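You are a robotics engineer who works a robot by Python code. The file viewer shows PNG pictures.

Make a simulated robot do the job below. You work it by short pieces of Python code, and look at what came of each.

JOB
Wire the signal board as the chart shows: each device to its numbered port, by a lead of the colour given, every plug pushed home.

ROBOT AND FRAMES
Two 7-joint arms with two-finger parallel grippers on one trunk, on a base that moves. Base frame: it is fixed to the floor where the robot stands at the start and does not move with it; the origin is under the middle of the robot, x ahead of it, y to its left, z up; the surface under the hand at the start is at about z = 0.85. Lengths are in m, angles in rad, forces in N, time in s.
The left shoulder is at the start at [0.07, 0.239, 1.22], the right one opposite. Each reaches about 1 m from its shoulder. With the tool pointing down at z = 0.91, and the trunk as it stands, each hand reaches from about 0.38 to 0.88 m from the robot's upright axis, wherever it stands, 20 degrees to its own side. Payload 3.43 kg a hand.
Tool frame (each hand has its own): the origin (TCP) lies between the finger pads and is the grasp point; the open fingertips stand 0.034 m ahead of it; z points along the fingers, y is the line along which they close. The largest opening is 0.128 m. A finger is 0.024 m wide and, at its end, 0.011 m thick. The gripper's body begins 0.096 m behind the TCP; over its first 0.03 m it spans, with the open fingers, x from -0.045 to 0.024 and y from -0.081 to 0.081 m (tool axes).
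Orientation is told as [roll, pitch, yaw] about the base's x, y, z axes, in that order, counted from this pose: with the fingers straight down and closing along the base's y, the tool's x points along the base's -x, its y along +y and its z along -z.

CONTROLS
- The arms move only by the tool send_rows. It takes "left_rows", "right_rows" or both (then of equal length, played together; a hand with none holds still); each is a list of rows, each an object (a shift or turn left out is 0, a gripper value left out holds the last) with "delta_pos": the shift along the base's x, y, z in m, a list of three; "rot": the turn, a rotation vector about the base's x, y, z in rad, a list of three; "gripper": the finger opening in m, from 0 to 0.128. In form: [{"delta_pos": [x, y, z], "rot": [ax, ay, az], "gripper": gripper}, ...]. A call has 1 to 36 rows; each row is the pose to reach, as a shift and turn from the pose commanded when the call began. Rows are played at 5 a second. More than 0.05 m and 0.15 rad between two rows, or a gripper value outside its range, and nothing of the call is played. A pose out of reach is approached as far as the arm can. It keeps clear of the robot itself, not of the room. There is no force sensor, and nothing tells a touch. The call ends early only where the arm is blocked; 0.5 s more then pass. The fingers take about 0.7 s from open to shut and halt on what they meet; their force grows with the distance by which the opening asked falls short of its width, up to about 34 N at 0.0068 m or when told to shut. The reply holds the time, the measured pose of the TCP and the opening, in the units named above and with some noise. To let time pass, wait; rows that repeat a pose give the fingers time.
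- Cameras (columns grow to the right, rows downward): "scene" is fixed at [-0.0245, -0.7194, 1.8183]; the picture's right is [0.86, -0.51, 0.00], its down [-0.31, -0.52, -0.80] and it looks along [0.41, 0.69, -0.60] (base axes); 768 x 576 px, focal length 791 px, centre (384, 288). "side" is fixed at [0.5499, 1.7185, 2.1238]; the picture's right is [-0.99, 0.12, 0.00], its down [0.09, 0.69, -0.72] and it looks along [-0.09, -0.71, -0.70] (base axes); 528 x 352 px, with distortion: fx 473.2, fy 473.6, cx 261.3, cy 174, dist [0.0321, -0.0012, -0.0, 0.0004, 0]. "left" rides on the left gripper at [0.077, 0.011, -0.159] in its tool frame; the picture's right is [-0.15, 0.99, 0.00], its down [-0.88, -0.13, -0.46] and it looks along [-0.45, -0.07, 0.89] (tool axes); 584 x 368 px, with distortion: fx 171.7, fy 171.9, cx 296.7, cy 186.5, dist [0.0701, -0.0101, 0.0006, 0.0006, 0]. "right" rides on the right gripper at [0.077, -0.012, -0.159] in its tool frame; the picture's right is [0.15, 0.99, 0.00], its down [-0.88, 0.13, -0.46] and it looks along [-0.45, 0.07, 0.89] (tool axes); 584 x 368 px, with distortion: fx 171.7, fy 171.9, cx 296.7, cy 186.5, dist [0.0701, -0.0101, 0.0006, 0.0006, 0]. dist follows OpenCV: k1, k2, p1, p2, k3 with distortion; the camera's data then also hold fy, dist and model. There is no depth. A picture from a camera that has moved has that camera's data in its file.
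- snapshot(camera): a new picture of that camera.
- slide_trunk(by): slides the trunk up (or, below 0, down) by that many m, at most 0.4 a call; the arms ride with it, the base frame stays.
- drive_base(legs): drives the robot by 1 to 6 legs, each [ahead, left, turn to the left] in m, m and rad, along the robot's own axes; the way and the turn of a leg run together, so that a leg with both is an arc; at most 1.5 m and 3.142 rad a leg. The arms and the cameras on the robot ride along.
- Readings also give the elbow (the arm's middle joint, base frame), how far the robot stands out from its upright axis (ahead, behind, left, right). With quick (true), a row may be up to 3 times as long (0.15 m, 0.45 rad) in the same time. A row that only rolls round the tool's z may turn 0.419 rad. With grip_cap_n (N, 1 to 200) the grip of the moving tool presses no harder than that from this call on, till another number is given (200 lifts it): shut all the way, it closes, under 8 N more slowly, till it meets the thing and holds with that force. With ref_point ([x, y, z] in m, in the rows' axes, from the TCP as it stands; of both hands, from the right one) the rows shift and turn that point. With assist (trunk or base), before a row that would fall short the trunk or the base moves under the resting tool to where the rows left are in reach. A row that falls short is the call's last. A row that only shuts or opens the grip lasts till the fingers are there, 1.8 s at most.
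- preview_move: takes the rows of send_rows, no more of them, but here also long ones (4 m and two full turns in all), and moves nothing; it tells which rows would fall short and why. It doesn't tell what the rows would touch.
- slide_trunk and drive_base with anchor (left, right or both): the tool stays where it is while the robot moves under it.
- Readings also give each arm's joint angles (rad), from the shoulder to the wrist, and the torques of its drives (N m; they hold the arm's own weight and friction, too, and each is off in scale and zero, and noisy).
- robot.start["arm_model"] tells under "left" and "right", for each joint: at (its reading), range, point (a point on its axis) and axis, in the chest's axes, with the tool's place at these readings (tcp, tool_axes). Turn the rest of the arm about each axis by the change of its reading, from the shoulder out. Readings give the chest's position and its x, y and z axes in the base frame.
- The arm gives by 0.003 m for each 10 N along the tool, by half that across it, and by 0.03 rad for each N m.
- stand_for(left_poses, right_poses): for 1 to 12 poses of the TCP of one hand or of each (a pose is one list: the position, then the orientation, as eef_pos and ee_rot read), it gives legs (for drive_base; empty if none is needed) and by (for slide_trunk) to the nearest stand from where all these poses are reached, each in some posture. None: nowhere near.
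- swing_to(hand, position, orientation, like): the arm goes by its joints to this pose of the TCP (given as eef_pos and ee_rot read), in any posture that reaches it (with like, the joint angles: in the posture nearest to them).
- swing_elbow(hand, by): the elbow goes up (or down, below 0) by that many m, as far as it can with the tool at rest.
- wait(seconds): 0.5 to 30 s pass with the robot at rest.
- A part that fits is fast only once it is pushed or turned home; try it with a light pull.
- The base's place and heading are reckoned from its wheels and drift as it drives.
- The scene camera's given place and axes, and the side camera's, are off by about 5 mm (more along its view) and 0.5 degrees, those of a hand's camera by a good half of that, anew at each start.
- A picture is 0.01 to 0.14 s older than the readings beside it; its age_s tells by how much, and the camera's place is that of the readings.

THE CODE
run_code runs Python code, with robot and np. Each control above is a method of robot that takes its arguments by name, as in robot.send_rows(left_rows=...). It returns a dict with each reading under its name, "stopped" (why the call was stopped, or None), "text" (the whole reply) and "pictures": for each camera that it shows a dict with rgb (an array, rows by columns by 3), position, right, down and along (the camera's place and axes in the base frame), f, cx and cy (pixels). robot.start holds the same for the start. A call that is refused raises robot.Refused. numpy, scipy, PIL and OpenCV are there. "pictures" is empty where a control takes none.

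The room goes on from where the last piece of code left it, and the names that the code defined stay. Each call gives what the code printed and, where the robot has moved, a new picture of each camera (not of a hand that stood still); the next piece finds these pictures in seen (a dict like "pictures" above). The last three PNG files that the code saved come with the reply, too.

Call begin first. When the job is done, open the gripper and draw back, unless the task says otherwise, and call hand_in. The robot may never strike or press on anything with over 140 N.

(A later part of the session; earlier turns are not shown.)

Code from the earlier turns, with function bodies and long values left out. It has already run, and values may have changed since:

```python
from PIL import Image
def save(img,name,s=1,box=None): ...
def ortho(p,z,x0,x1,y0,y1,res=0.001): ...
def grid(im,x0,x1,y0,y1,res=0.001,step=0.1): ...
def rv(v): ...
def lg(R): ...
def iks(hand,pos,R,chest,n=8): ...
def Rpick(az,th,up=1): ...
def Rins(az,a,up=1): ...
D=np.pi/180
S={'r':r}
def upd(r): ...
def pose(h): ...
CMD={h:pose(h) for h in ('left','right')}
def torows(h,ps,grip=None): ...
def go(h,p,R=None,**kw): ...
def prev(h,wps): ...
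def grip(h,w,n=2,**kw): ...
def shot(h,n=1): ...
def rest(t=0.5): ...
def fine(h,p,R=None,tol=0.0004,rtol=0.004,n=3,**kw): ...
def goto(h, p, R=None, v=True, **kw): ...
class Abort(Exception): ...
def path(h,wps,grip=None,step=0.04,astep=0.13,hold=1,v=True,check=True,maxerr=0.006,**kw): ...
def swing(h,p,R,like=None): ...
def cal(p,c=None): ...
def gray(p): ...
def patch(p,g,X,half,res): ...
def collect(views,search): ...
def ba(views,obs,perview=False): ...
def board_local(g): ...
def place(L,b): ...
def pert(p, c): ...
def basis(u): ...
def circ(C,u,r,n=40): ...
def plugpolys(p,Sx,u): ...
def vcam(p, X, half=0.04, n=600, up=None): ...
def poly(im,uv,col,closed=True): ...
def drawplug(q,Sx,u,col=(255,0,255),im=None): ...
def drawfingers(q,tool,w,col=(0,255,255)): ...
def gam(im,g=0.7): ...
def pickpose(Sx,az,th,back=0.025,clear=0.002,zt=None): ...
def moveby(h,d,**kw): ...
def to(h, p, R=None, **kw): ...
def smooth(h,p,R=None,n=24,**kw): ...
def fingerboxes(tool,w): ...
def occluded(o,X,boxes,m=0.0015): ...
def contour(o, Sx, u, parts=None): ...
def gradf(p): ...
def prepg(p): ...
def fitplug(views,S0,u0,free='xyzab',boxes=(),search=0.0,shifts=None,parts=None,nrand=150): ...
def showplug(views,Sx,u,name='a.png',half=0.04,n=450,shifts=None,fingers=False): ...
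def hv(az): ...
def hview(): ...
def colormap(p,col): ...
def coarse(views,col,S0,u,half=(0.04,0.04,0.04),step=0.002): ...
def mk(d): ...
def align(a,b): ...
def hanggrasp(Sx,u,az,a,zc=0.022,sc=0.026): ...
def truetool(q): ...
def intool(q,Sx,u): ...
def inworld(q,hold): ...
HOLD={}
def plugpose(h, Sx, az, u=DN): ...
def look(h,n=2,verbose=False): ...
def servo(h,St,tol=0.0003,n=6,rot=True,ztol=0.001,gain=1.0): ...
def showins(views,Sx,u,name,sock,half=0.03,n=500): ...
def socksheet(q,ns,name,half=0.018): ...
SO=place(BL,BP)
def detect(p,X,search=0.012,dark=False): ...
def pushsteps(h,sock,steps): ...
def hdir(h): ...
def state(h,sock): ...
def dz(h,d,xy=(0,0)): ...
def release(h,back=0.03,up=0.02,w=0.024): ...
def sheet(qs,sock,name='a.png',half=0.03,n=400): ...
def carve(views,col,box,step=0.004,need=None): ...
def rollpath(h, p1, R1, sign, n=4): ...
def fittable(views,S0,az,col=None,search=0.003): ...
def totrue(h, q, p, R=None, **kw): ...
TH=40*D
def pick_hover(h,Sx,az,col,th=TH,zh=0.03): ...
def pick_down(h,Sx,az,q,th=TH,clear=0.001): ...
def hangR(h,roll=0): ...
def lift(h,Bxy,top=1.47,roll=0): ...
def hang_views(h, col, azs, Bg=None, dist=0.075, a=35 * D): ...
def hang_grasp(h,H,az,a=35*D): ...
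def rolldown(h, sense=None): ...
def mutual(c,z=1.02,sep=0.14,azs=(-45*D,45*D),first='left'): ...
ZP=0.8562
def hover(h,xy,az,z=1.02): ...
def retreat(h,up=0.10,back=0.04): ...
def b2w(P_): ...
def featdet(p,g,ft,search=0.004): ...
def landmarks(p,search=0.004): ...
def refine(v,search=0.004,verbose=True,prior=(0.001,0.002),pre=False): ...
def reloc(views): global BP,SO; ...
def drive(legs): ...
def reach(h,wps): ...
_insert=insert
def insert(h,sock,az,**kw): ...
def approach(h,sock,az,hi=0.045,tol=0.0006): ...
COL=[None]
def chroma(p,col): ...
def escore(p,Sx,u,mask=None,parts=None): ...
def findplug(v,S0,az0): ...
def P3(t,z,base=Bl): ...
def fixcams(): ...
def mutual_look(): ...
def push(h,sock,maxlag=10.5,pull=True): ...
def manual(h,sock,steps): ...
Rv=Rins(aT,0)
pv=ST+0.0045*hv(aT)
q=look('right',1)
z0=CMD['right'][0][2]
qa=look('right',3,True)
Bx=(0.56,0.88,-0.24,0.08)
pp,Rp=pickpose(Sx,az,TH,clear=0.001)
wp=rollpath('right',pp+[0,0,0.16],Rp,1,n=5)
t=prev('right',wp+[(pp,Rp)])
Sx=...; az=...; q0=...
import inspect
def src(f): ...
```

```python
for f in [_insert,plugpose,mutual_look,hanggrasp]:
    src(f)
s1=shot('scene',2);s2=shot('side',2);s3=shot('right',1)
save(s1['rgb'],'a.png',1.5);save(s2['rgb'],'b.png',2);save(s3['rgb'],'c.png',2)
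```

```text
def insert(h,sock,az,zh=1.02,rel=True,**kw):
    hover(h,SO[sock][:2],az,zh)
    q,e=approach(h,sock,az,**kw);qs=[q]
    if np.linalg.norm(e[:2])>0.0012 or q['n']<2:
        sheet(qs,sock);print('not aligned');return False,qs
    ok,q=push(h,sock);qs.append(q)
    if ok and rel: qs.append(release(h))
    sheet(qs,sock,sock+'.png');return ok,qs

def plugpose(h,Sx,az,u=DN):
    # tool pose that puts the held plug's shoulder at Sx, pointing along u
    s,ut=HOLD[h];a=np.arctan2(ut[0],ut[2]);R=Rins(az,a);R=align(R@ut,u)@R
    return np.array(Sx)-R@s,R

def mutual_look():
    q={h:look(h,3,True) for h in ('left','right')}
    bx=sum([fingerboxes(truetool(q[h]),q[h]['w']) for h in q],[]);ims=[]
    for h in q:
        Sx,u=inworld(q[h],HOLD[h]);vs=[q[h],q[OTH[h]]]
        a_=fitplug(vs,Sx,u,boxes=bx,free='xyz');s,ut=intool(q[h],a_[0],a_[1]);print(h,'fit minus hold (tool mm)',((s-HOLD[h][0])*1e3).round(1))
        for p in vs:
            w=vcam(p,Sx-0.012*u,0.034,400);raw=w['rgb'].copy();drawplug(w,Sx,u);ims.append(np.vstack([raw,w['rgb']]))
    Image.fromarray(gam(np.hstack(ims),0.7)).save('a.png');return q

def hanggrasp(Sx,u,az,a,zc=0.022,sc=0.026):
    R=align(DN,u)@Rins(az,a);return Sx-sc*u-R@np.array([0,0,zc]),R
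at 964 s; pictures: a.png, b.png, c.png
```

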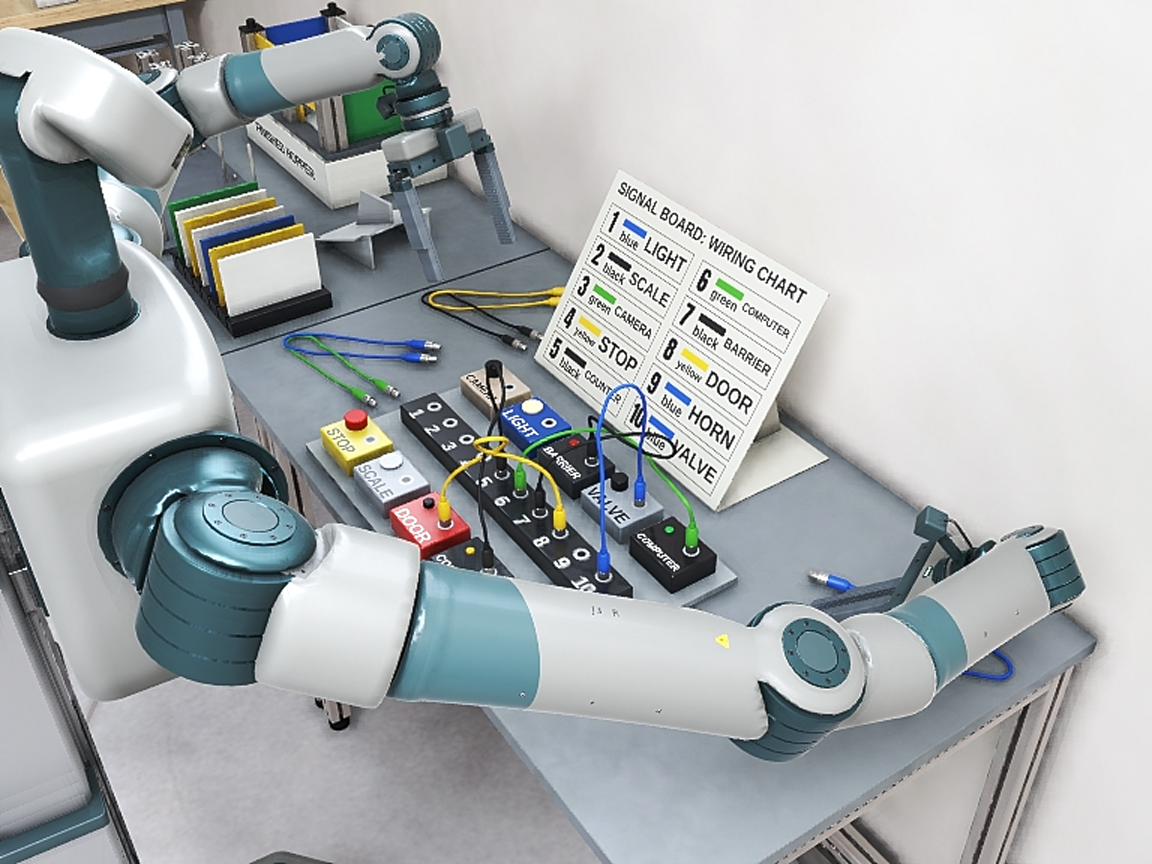

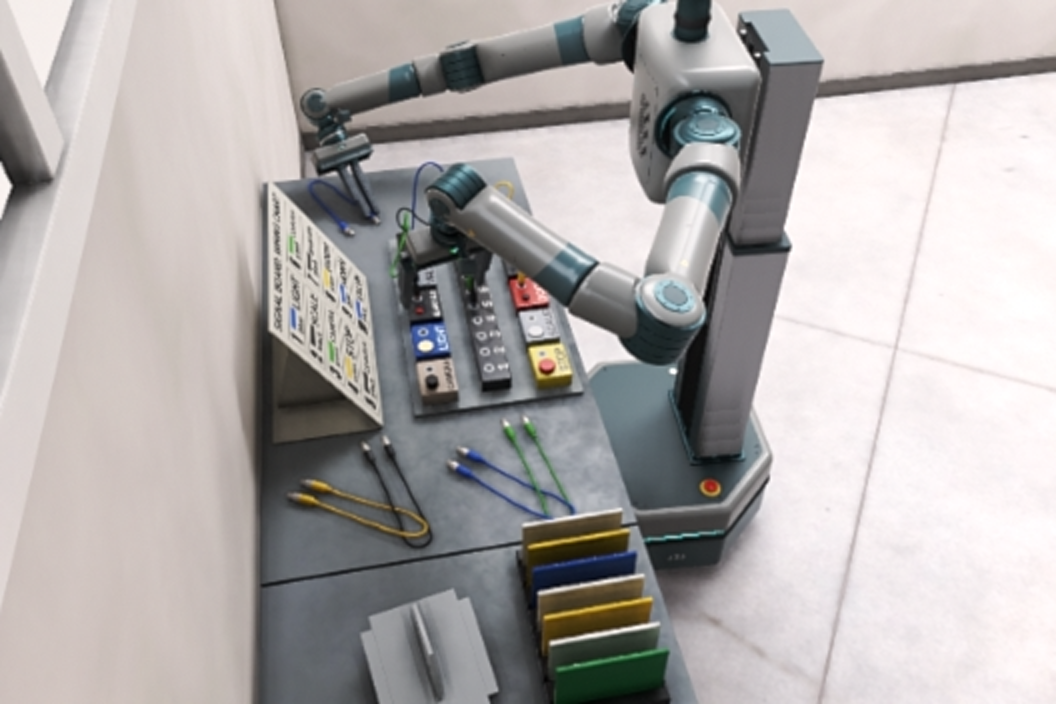

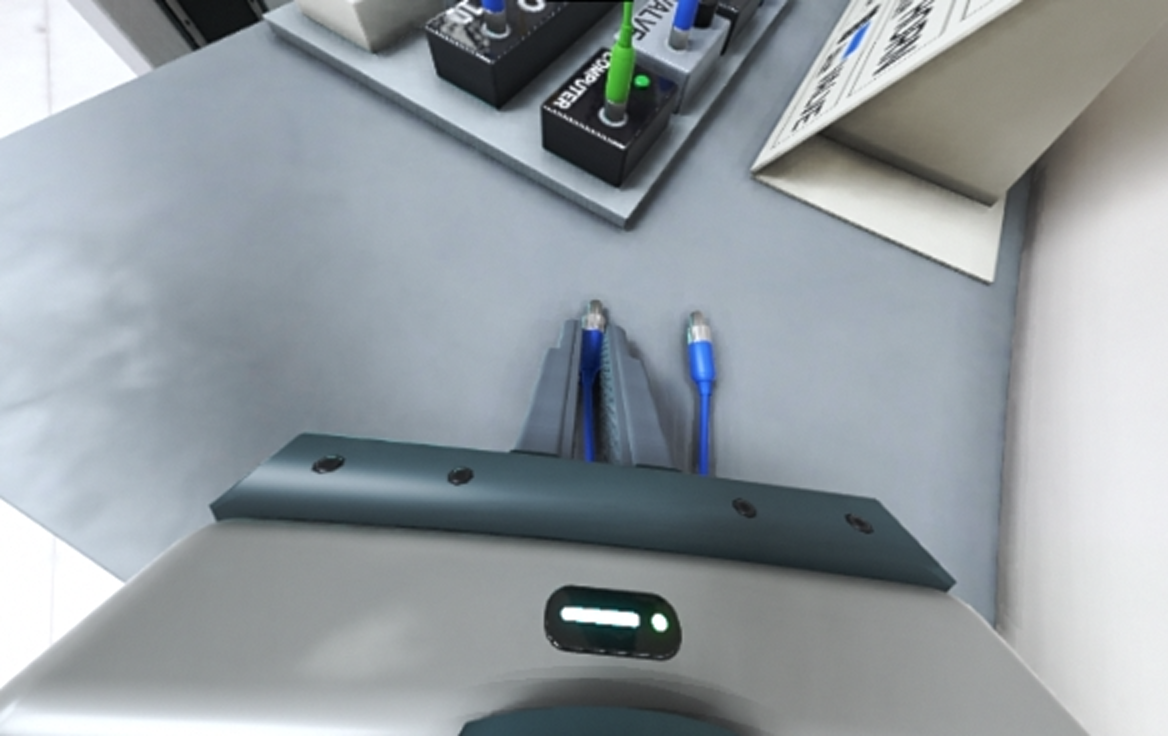

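```python
h='right';Rh=Rpick(88*D,33*D)@rv([0,0,-10*D])
p=CMD[h][0]
W=[(p+[0,0,0.03],None),((0.68,-0.03,1.10),None),((0.69,0.015,1.25),Rh),((0.69,0.02,1.36),Rh),((0.65,0.0,1.56),Rh)]
print(prev(h,W))
moveby(h,[0,0,0.03],step=0.01,v=False)
go(h,(0.68,-0.03,1.10),step=0.03,v=False)
go(h,(0.69,0.015,1.25),Rh,step=0.025)
s1=shot('scene',1);save(s1['rgb'],'a.png',1.5)
```

```text
every row is in reach
right at [0.6913 0.0155 1.2513] err mm [1.3 0.5 1.3] rot [-0.    -0.002  0.005] w 0.0124 q [ 1.49  0.66 -1.01  1.34  2.13 -1.37  2.15]
at 970 s; pictures: scene, right, side, a.png
```

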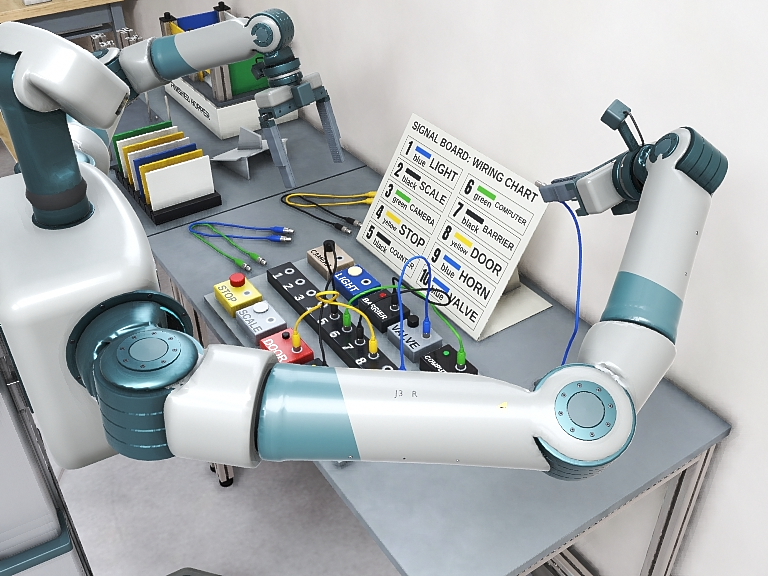

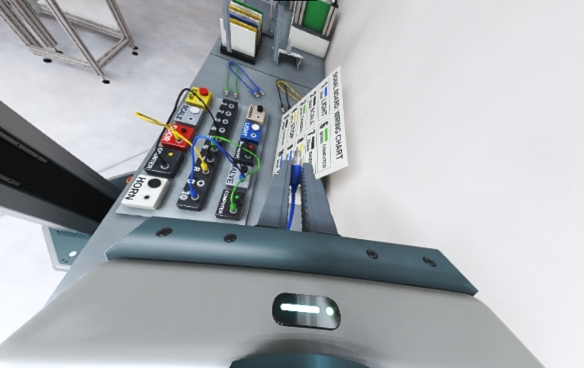

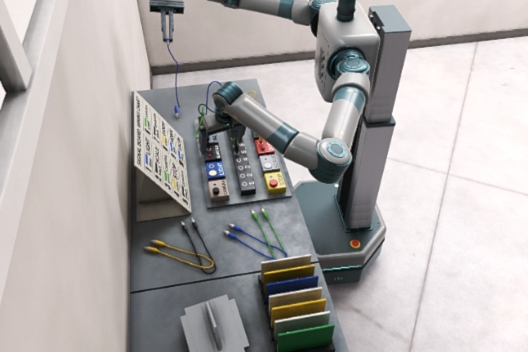

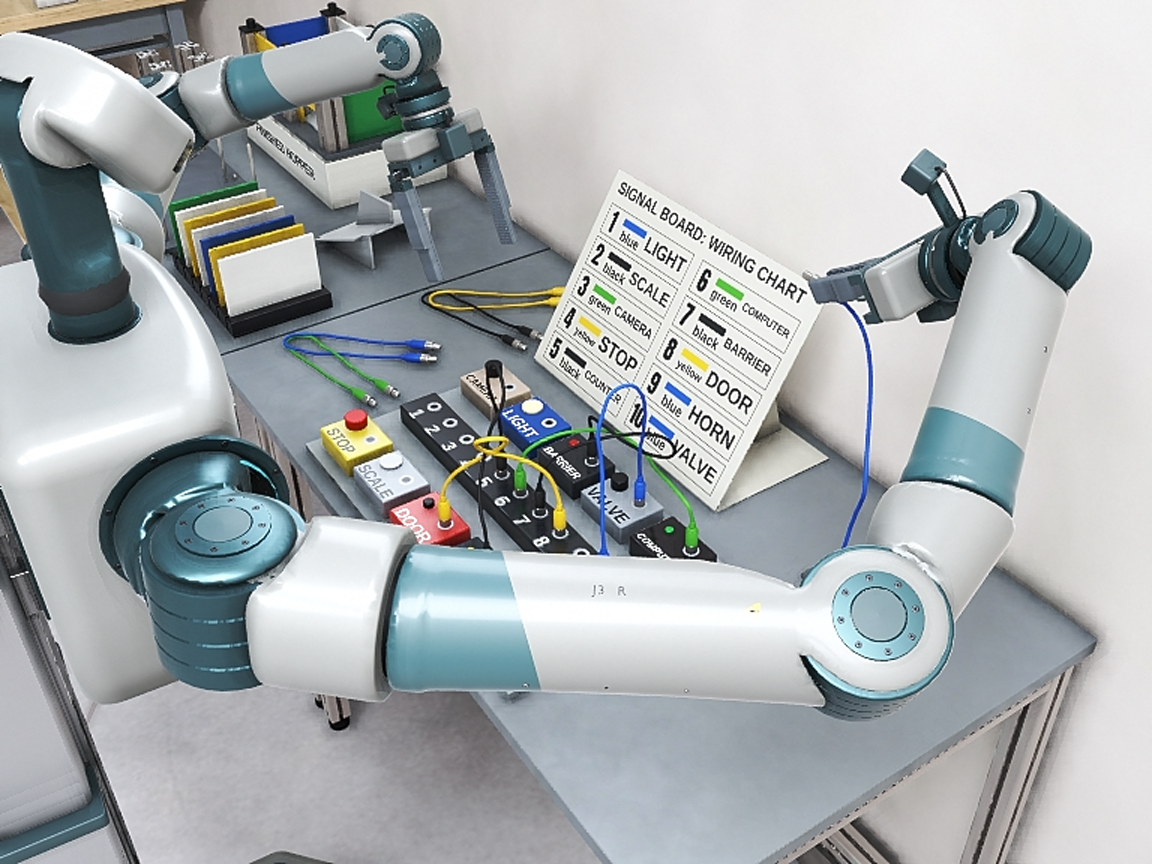

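```python
go(h,(0.69,0.03,1.36),Rh,step=0.01,v=False)
smooth(h,(0.65,0.0,1.56),Rh,n=14)
rest(1)
print(S['r']['robot x, y, heading'])
s1=shot('scene',1);save(s1['rgb'],'a.png',1.5)
```

```text
right at [0.6493 0.0015 1.5576] err mm [-0.7  1.5 -2.4] rot [ 0.001 -0.001  0.005] w 0.0124 q [ 2.04  0.42 -0.95  0.74  2.18 -1.8   2.28]
[-0.0108, 0.1525, -0.004]
at 981 s; pictures: scene, right, side, a.png
```

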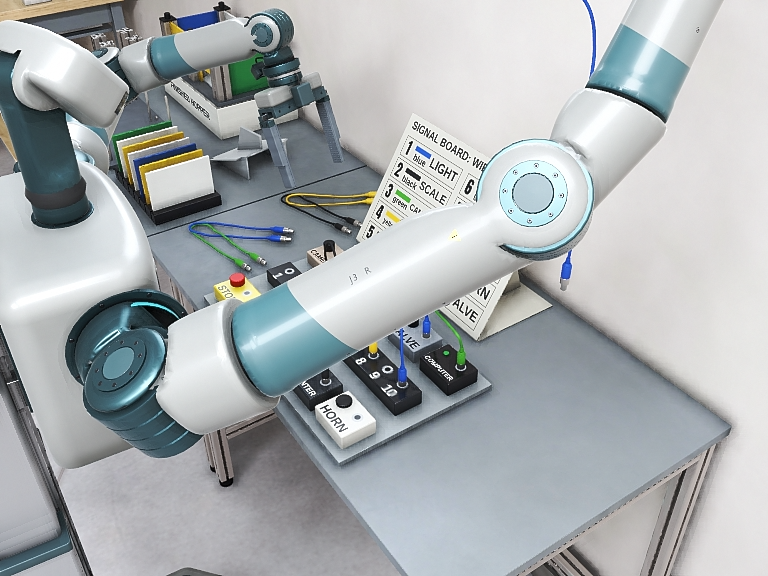

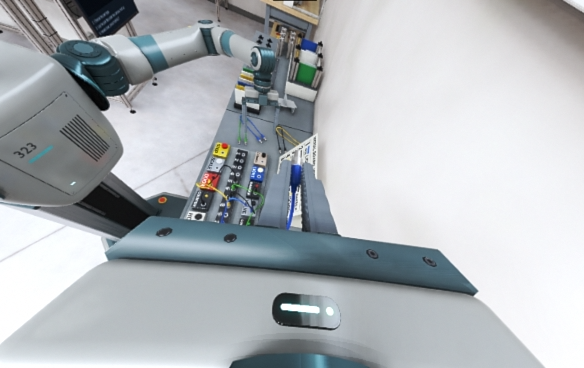

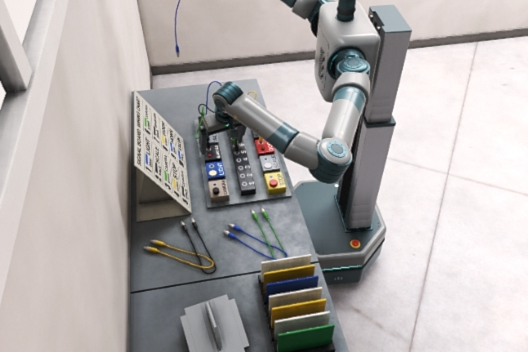

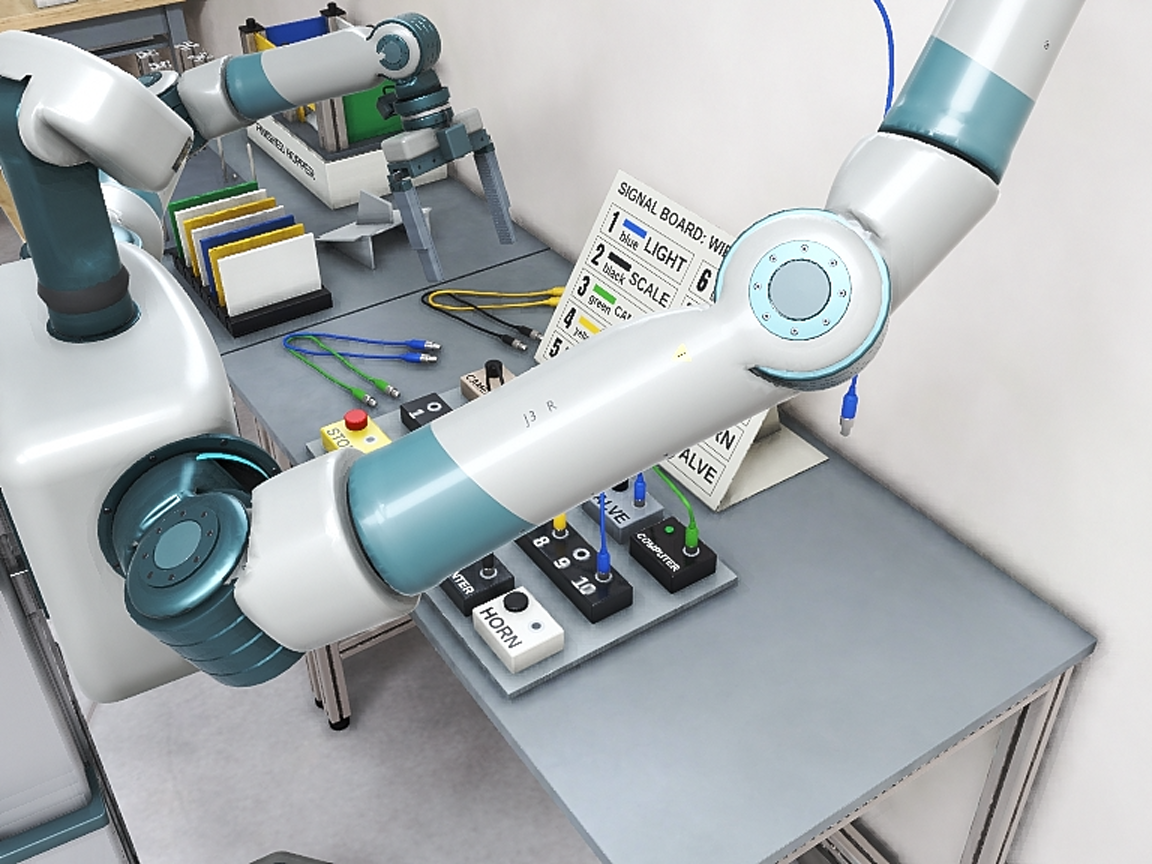

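```python
drive([[-0.19,-0.05,0]])
print(pose('left')[0],pose('right')[0])
V=[]
for p_,az in [((0.30,0.42,1.10),-60*D),((0.28,0.30,1.14),-30*D),((0.27,0.18,1.13),-20*D)]:
    R_=Rins(az,35*D)
    print(reach('left',[(p_,R_)]))
    smooth('left',p_,R_,n=12,grip=0.08);rest(0.5);V.append(shot('left',2))
V.append(shot('right',2))
reloc(V)
print(SO['p9'],SO['HORN'])
s1=shot('scene',1);save(s1['rgb'],'a.png',1.5)
```

```text
[-0.1965, 0.1031, -0.002] []
[0.3339 0.4704 1.1204] [ 0.4613 -0.048   1.5583]
True
left at [0.3008 0.4202 1.1015] err mm [0.8 0.2 1.5] rot [-0.001 -0.002 -0.003] w 0.0798 q [ 1.35  1.4  -1.16  2.22  1.8  -1.15 -0.25]
False
Traceback (most recent call last):
  File "code91", line 7, in <module>
    smooth('left',p_,R_,n=12,grip=0.08);rest(0.5);V.append(shot('left',2))
    ~~~~~~^^^^^^^^^^^^^^^^^^^^^^^^^^^^^
  File "code20", line 6, in smooth
    if 'every row is in reach' not in tx: raise Abort(tx)
                                          ^^^^^^^^^^^^^^^
Abort: left hand would fall short: row 2 (row 2: joint 4 at its end (1 is at the shoulder); short by 0.011 m and 0.052 rad; the last pose is in reach with the trunk moved by -0.05 m; with assist the robot looks for a place from which the rows are in reach)
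at 989 s; pictures: scene, right, left, side
```

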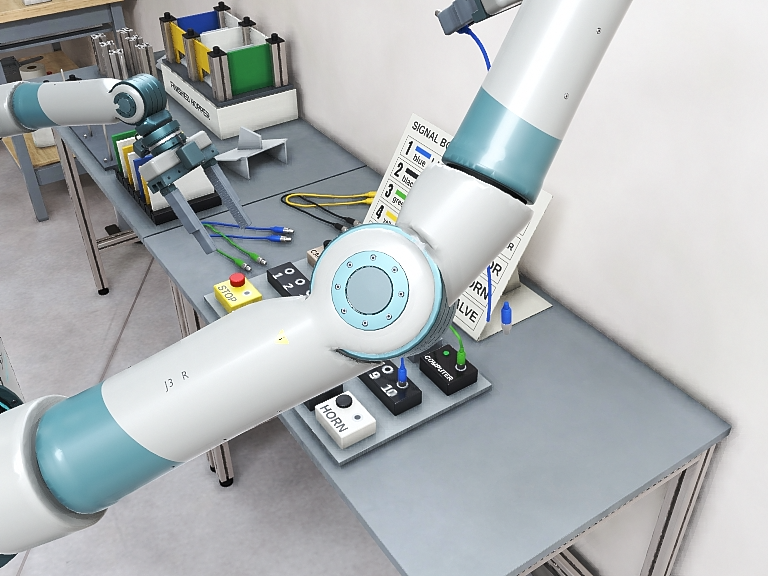

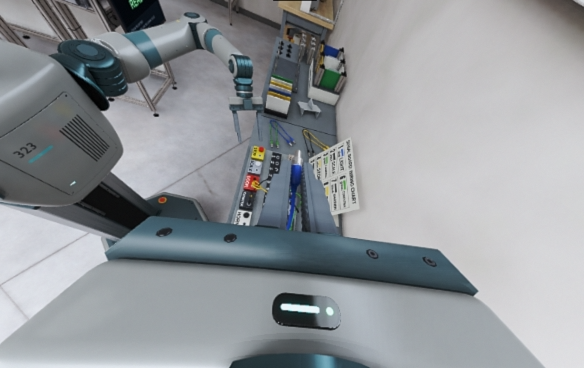

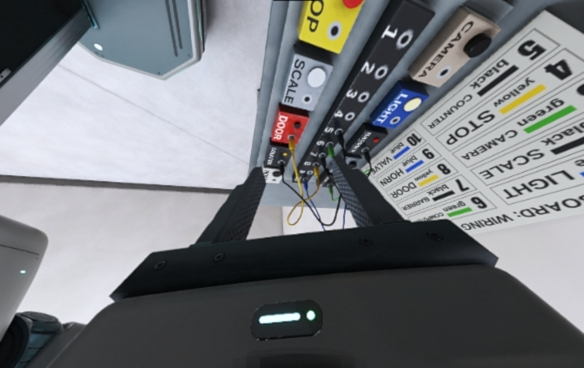

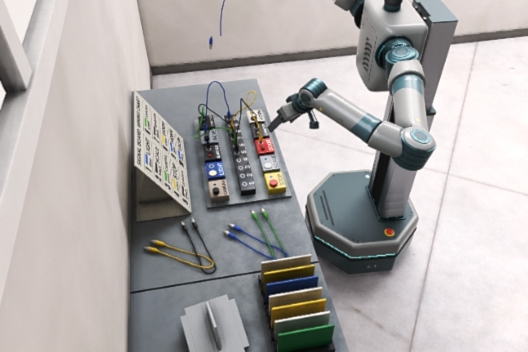

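```python
for p_,az in [((0.35,0.28,1.15),-45*D),((0.34,0.16,1.14),-35*D),((0.32,0.10,1.10),-20*D)]:
    R_=Rins(az,35*D)
    ok=reach('left',[(p_,R_)]);print(ok)
    if ok:
        smooth('left',p_,R_,n=12,grip=0.08);rest(0.5);V.append(shot('left',2))
reloc(V)
print(SO['p9'],SO['HORN'])
s1=shot('scene',1);save(s1['rgb'],'a.png',1.5)
```

```text
True
left at [0.3496 0.2779 1.1489] err mm [-0.4 -2.1 -1.1] rot [ 0.001  0.003 -0.003] w 0.0798 q [ 1.5   0.97 -1.15  2.27  1.47 -1.34  0.53]
True
left at [0.3404 0.1595 1.1395] err mm [ 0.4 -0.5 -0.5] rot [ 0.001  0.002 -0.   ] w 0.0798 q [ 1.55  0.62 -1.24  2.31  1.24 -1.52  1.05]
True
left at [0.3217 0.0999 1.0994] err mm [ 1.7 -0.1 -0.6] rot [ 0.004  0.003 -0.003] w 0.0798 q [ 1.56  0.38 -1.39  2.32  1.07 -1.7   1.52]
reloc [24, 18, 11, 21] [-1.6  1.3  0.3  3.4]
reloc [24, 18, 11, 21] [ 0.   0.   0.1 -0. ]
[0.4766 0.1542 0.8925] [0.3791 0.0804 0.8923]
at 1006 s; pictures: scene, left, side, a.png
```

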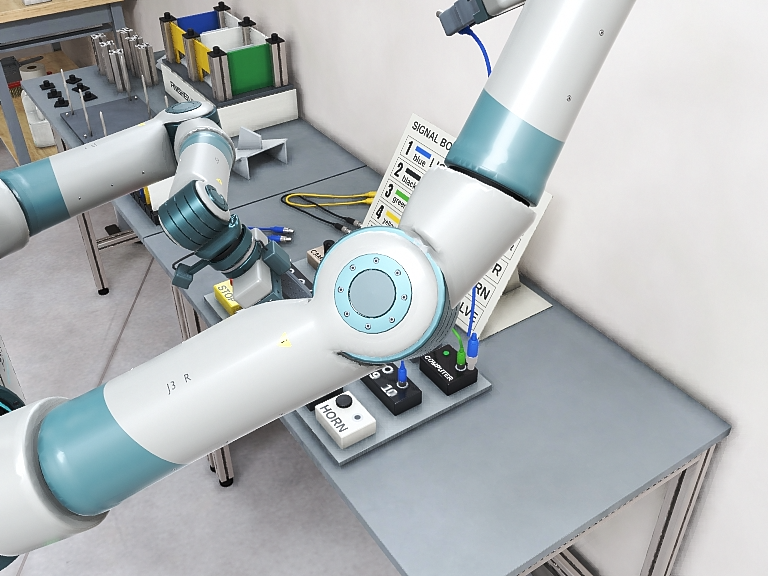

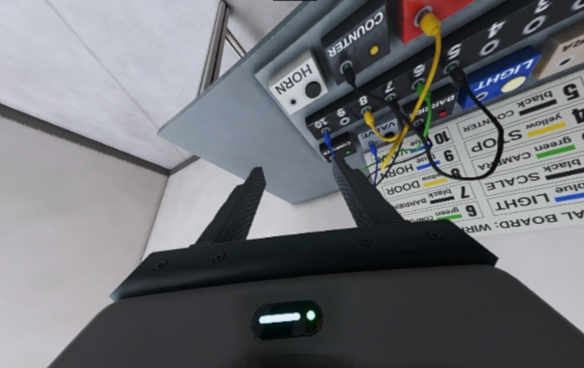

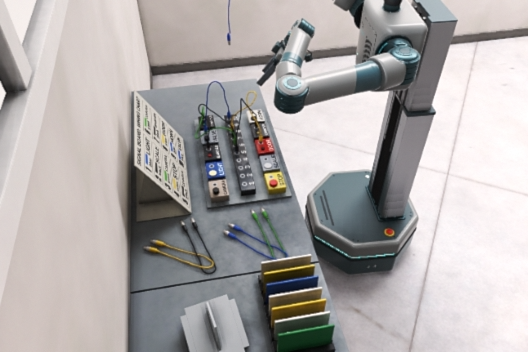

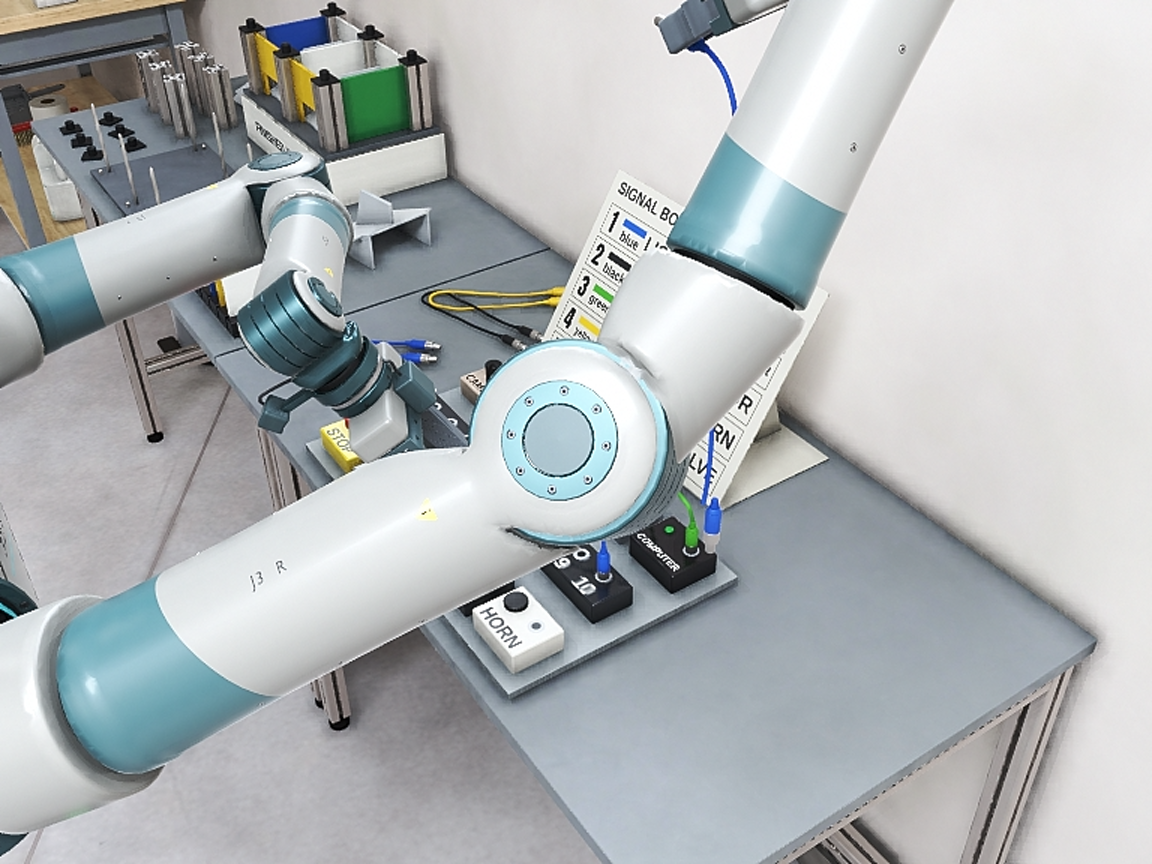

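```python
smooth('left',(0.35,0.20,1.17),Rins(-70*D,35*D),n=12,v=False)
smooth('right',(0.385,0.09,1.56),Rh,n=22)
COL[0]='blue'
H=hang_views('left','blue',[-85*D,-35*D])
ims=[]
for p_,sh in zip(H['HV'],H['sh']):
    w=vcam(p_,H['S']+sh+[0,0,0.012],0.04,400);raw=w['rgb'].copy();drawplug(w,H['S']+sh,H['u']);ims.append(np.vstack([raw,w['rgb']]))
Image.fromarray(gam(np.hstack(ims),0.7)).save('a.png')
```

```text
right at [0.3856 0.087  1.5599] err mm [ 0.6 -3.  -0.1] rot [ 0.    -0.001  0.004] w 0.0124 q [ 2.    0.39 -0.94  1.2   2.17 -1.51  2.63]
refine n 6 c [ 0.3 -0.5 -0.3 -0.6 -0.8 -0.9] rms 0.5
refine n 12 c [-0.2  0.1 -0.6  0.5  1.2  1.2] rms 0.6
hang [0.4034 0.0482 1.1288] [ 0.0052  0.0078 -1.    ] coarse 0.91 offset [ 0.0192 -0.0385 -0.4304]
at 1035 s; pictures: scene, right, left, side, a.png
```

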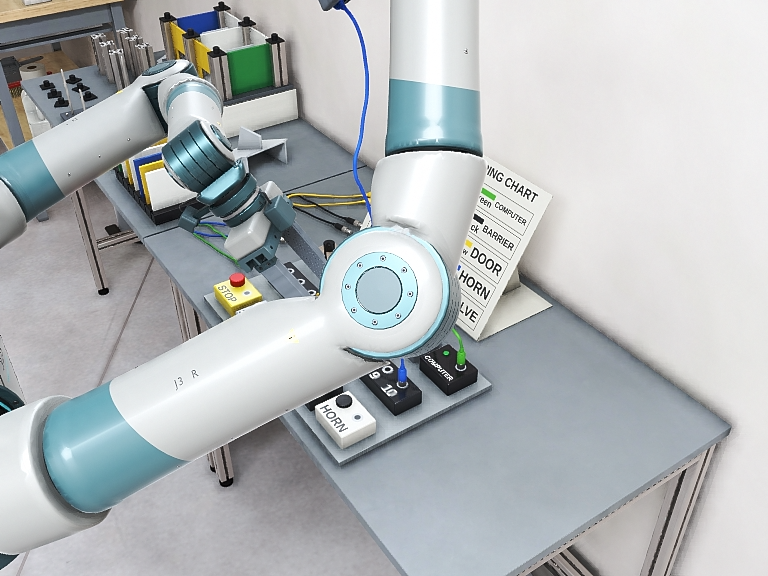

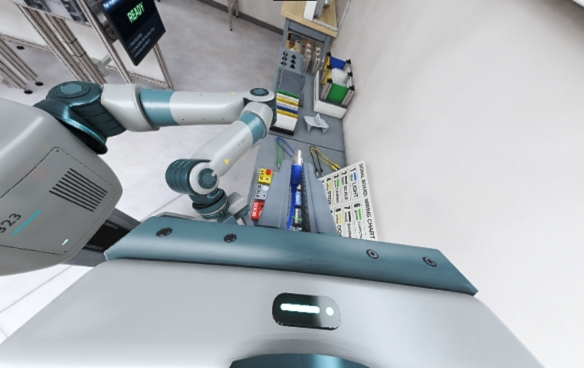

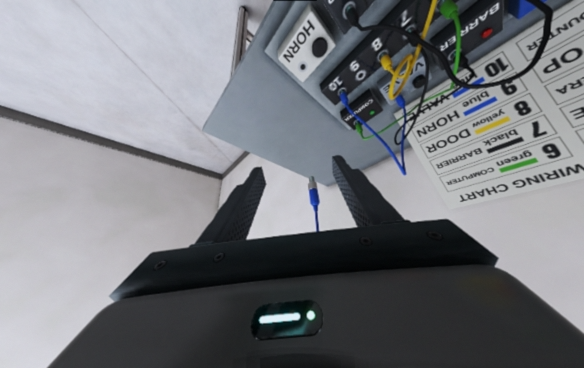

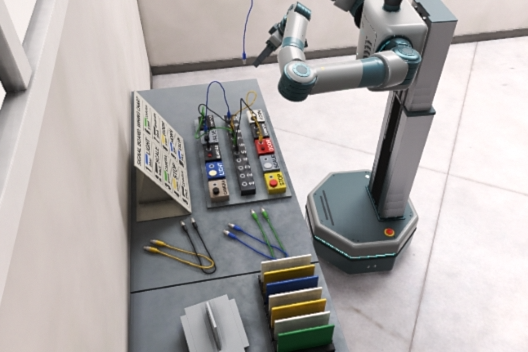

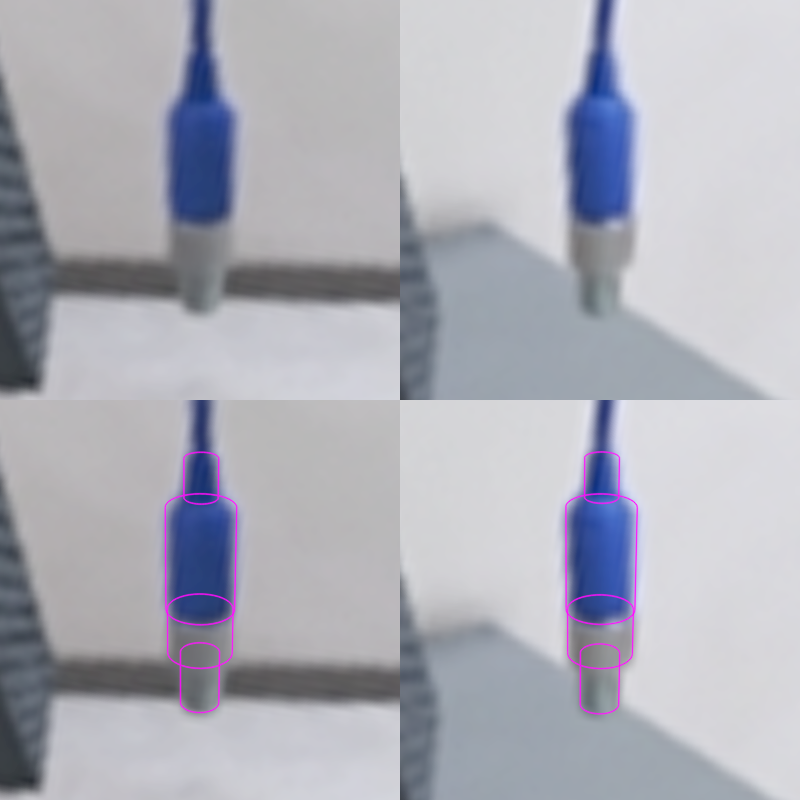

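```python
q0,q1=hang_grasp('left',H,-55*D)
print(HOLD)
ims=[]
for p_ in (q0,q1):
    Sx,u=inworld(p_,HOLD['left']);w=vcam(p_,Sx+[0,0,0.012],0.04,400);raw=w['rgb'].copy();drawplug(w,Sx,u);ims.append(np.vstack([raw,w['rgb']]))
Image.fromarray(gam(np.hstack(ims),0.7)).save('a.png')
```

```text
refine n 3 c [-0.3 -0.  -0.1 -0.   0.7  0.2] rms 0.3
in tool [ 0.0144 -0.0004  0.0432] [ 0.5681 -0.0059  0.8229] refit mm [ 0.1 -0.1 -0. ]
w 0.0125
{'right': (array([0.0078, 0.0001, 0.0499]), array([0.6413, 0.    , 0.7673])), 'left': (array([ 0.0144, -0.0001,  0.0432]), array([0.5682, 0.    , 0.8229]))}
at 1043 s; pictures: scene, left, side, a.png
```

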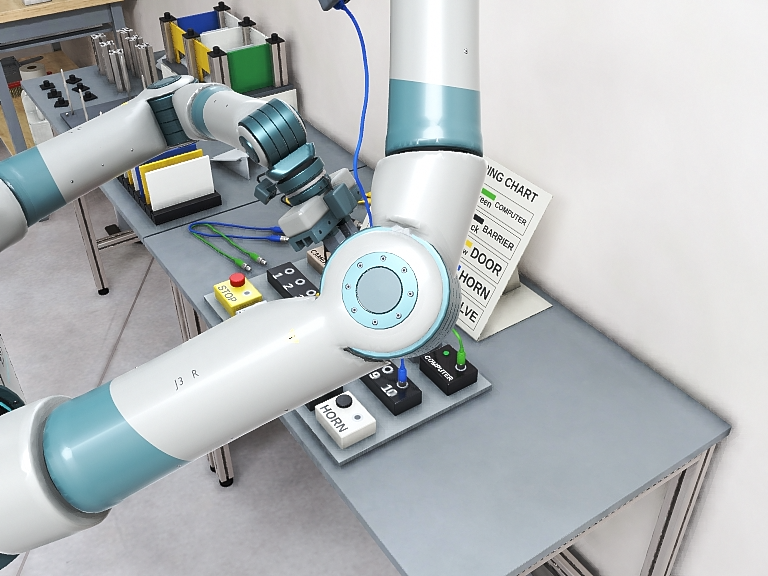

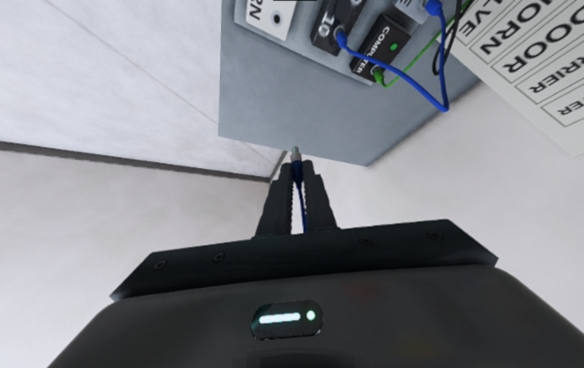

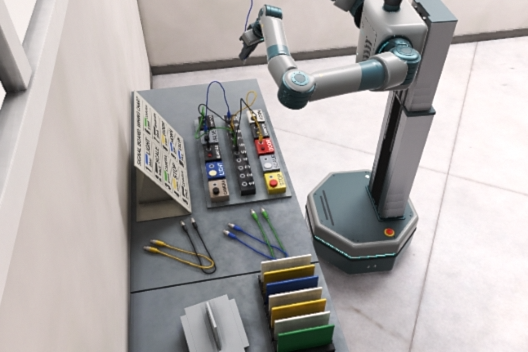

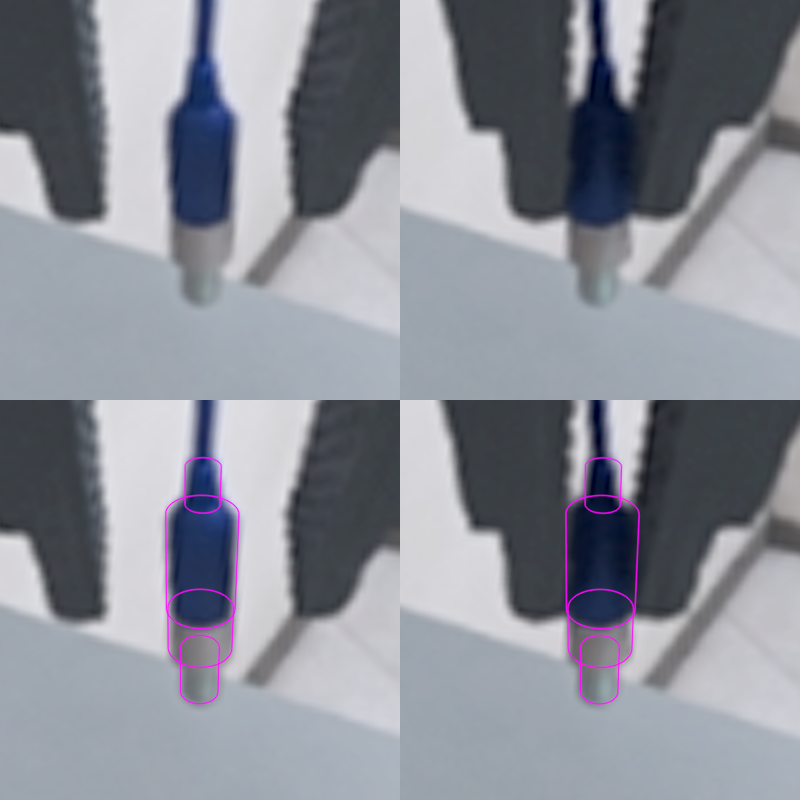

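```python
rolldown('right')
COL[0]=None
q=mutual((0.37,0.08),z=1.12)
s1=shot('scene',1);save(s1['rgb'],'b.png',1.5)
```

```text
right at [ 0.4375 -0.1029  1.2923] err mm [ 0.8 -1.3 -0.2] rot [0.001 0.001 0.004] w 0.0124 q [ 1.44  0.66 -0.64  1.56  1.8  -1.8  -0.41]
refine n 10 c [-0.  -0.  -0.2  0.5 -0.6 -1.7] rms 0.6
refine n 8 c [ 0.1 -0.3 -0.3 -0.2  0.4 -0. ] rms 0.8
left fit minus hold (tool mm) [-0.3  0.5  1.1]
right fit minus hold (tool mm) [ 0.4 -0.2 -2.1]
at 1057 s; pictures: scene, right, left, side, a.png, b.png
```

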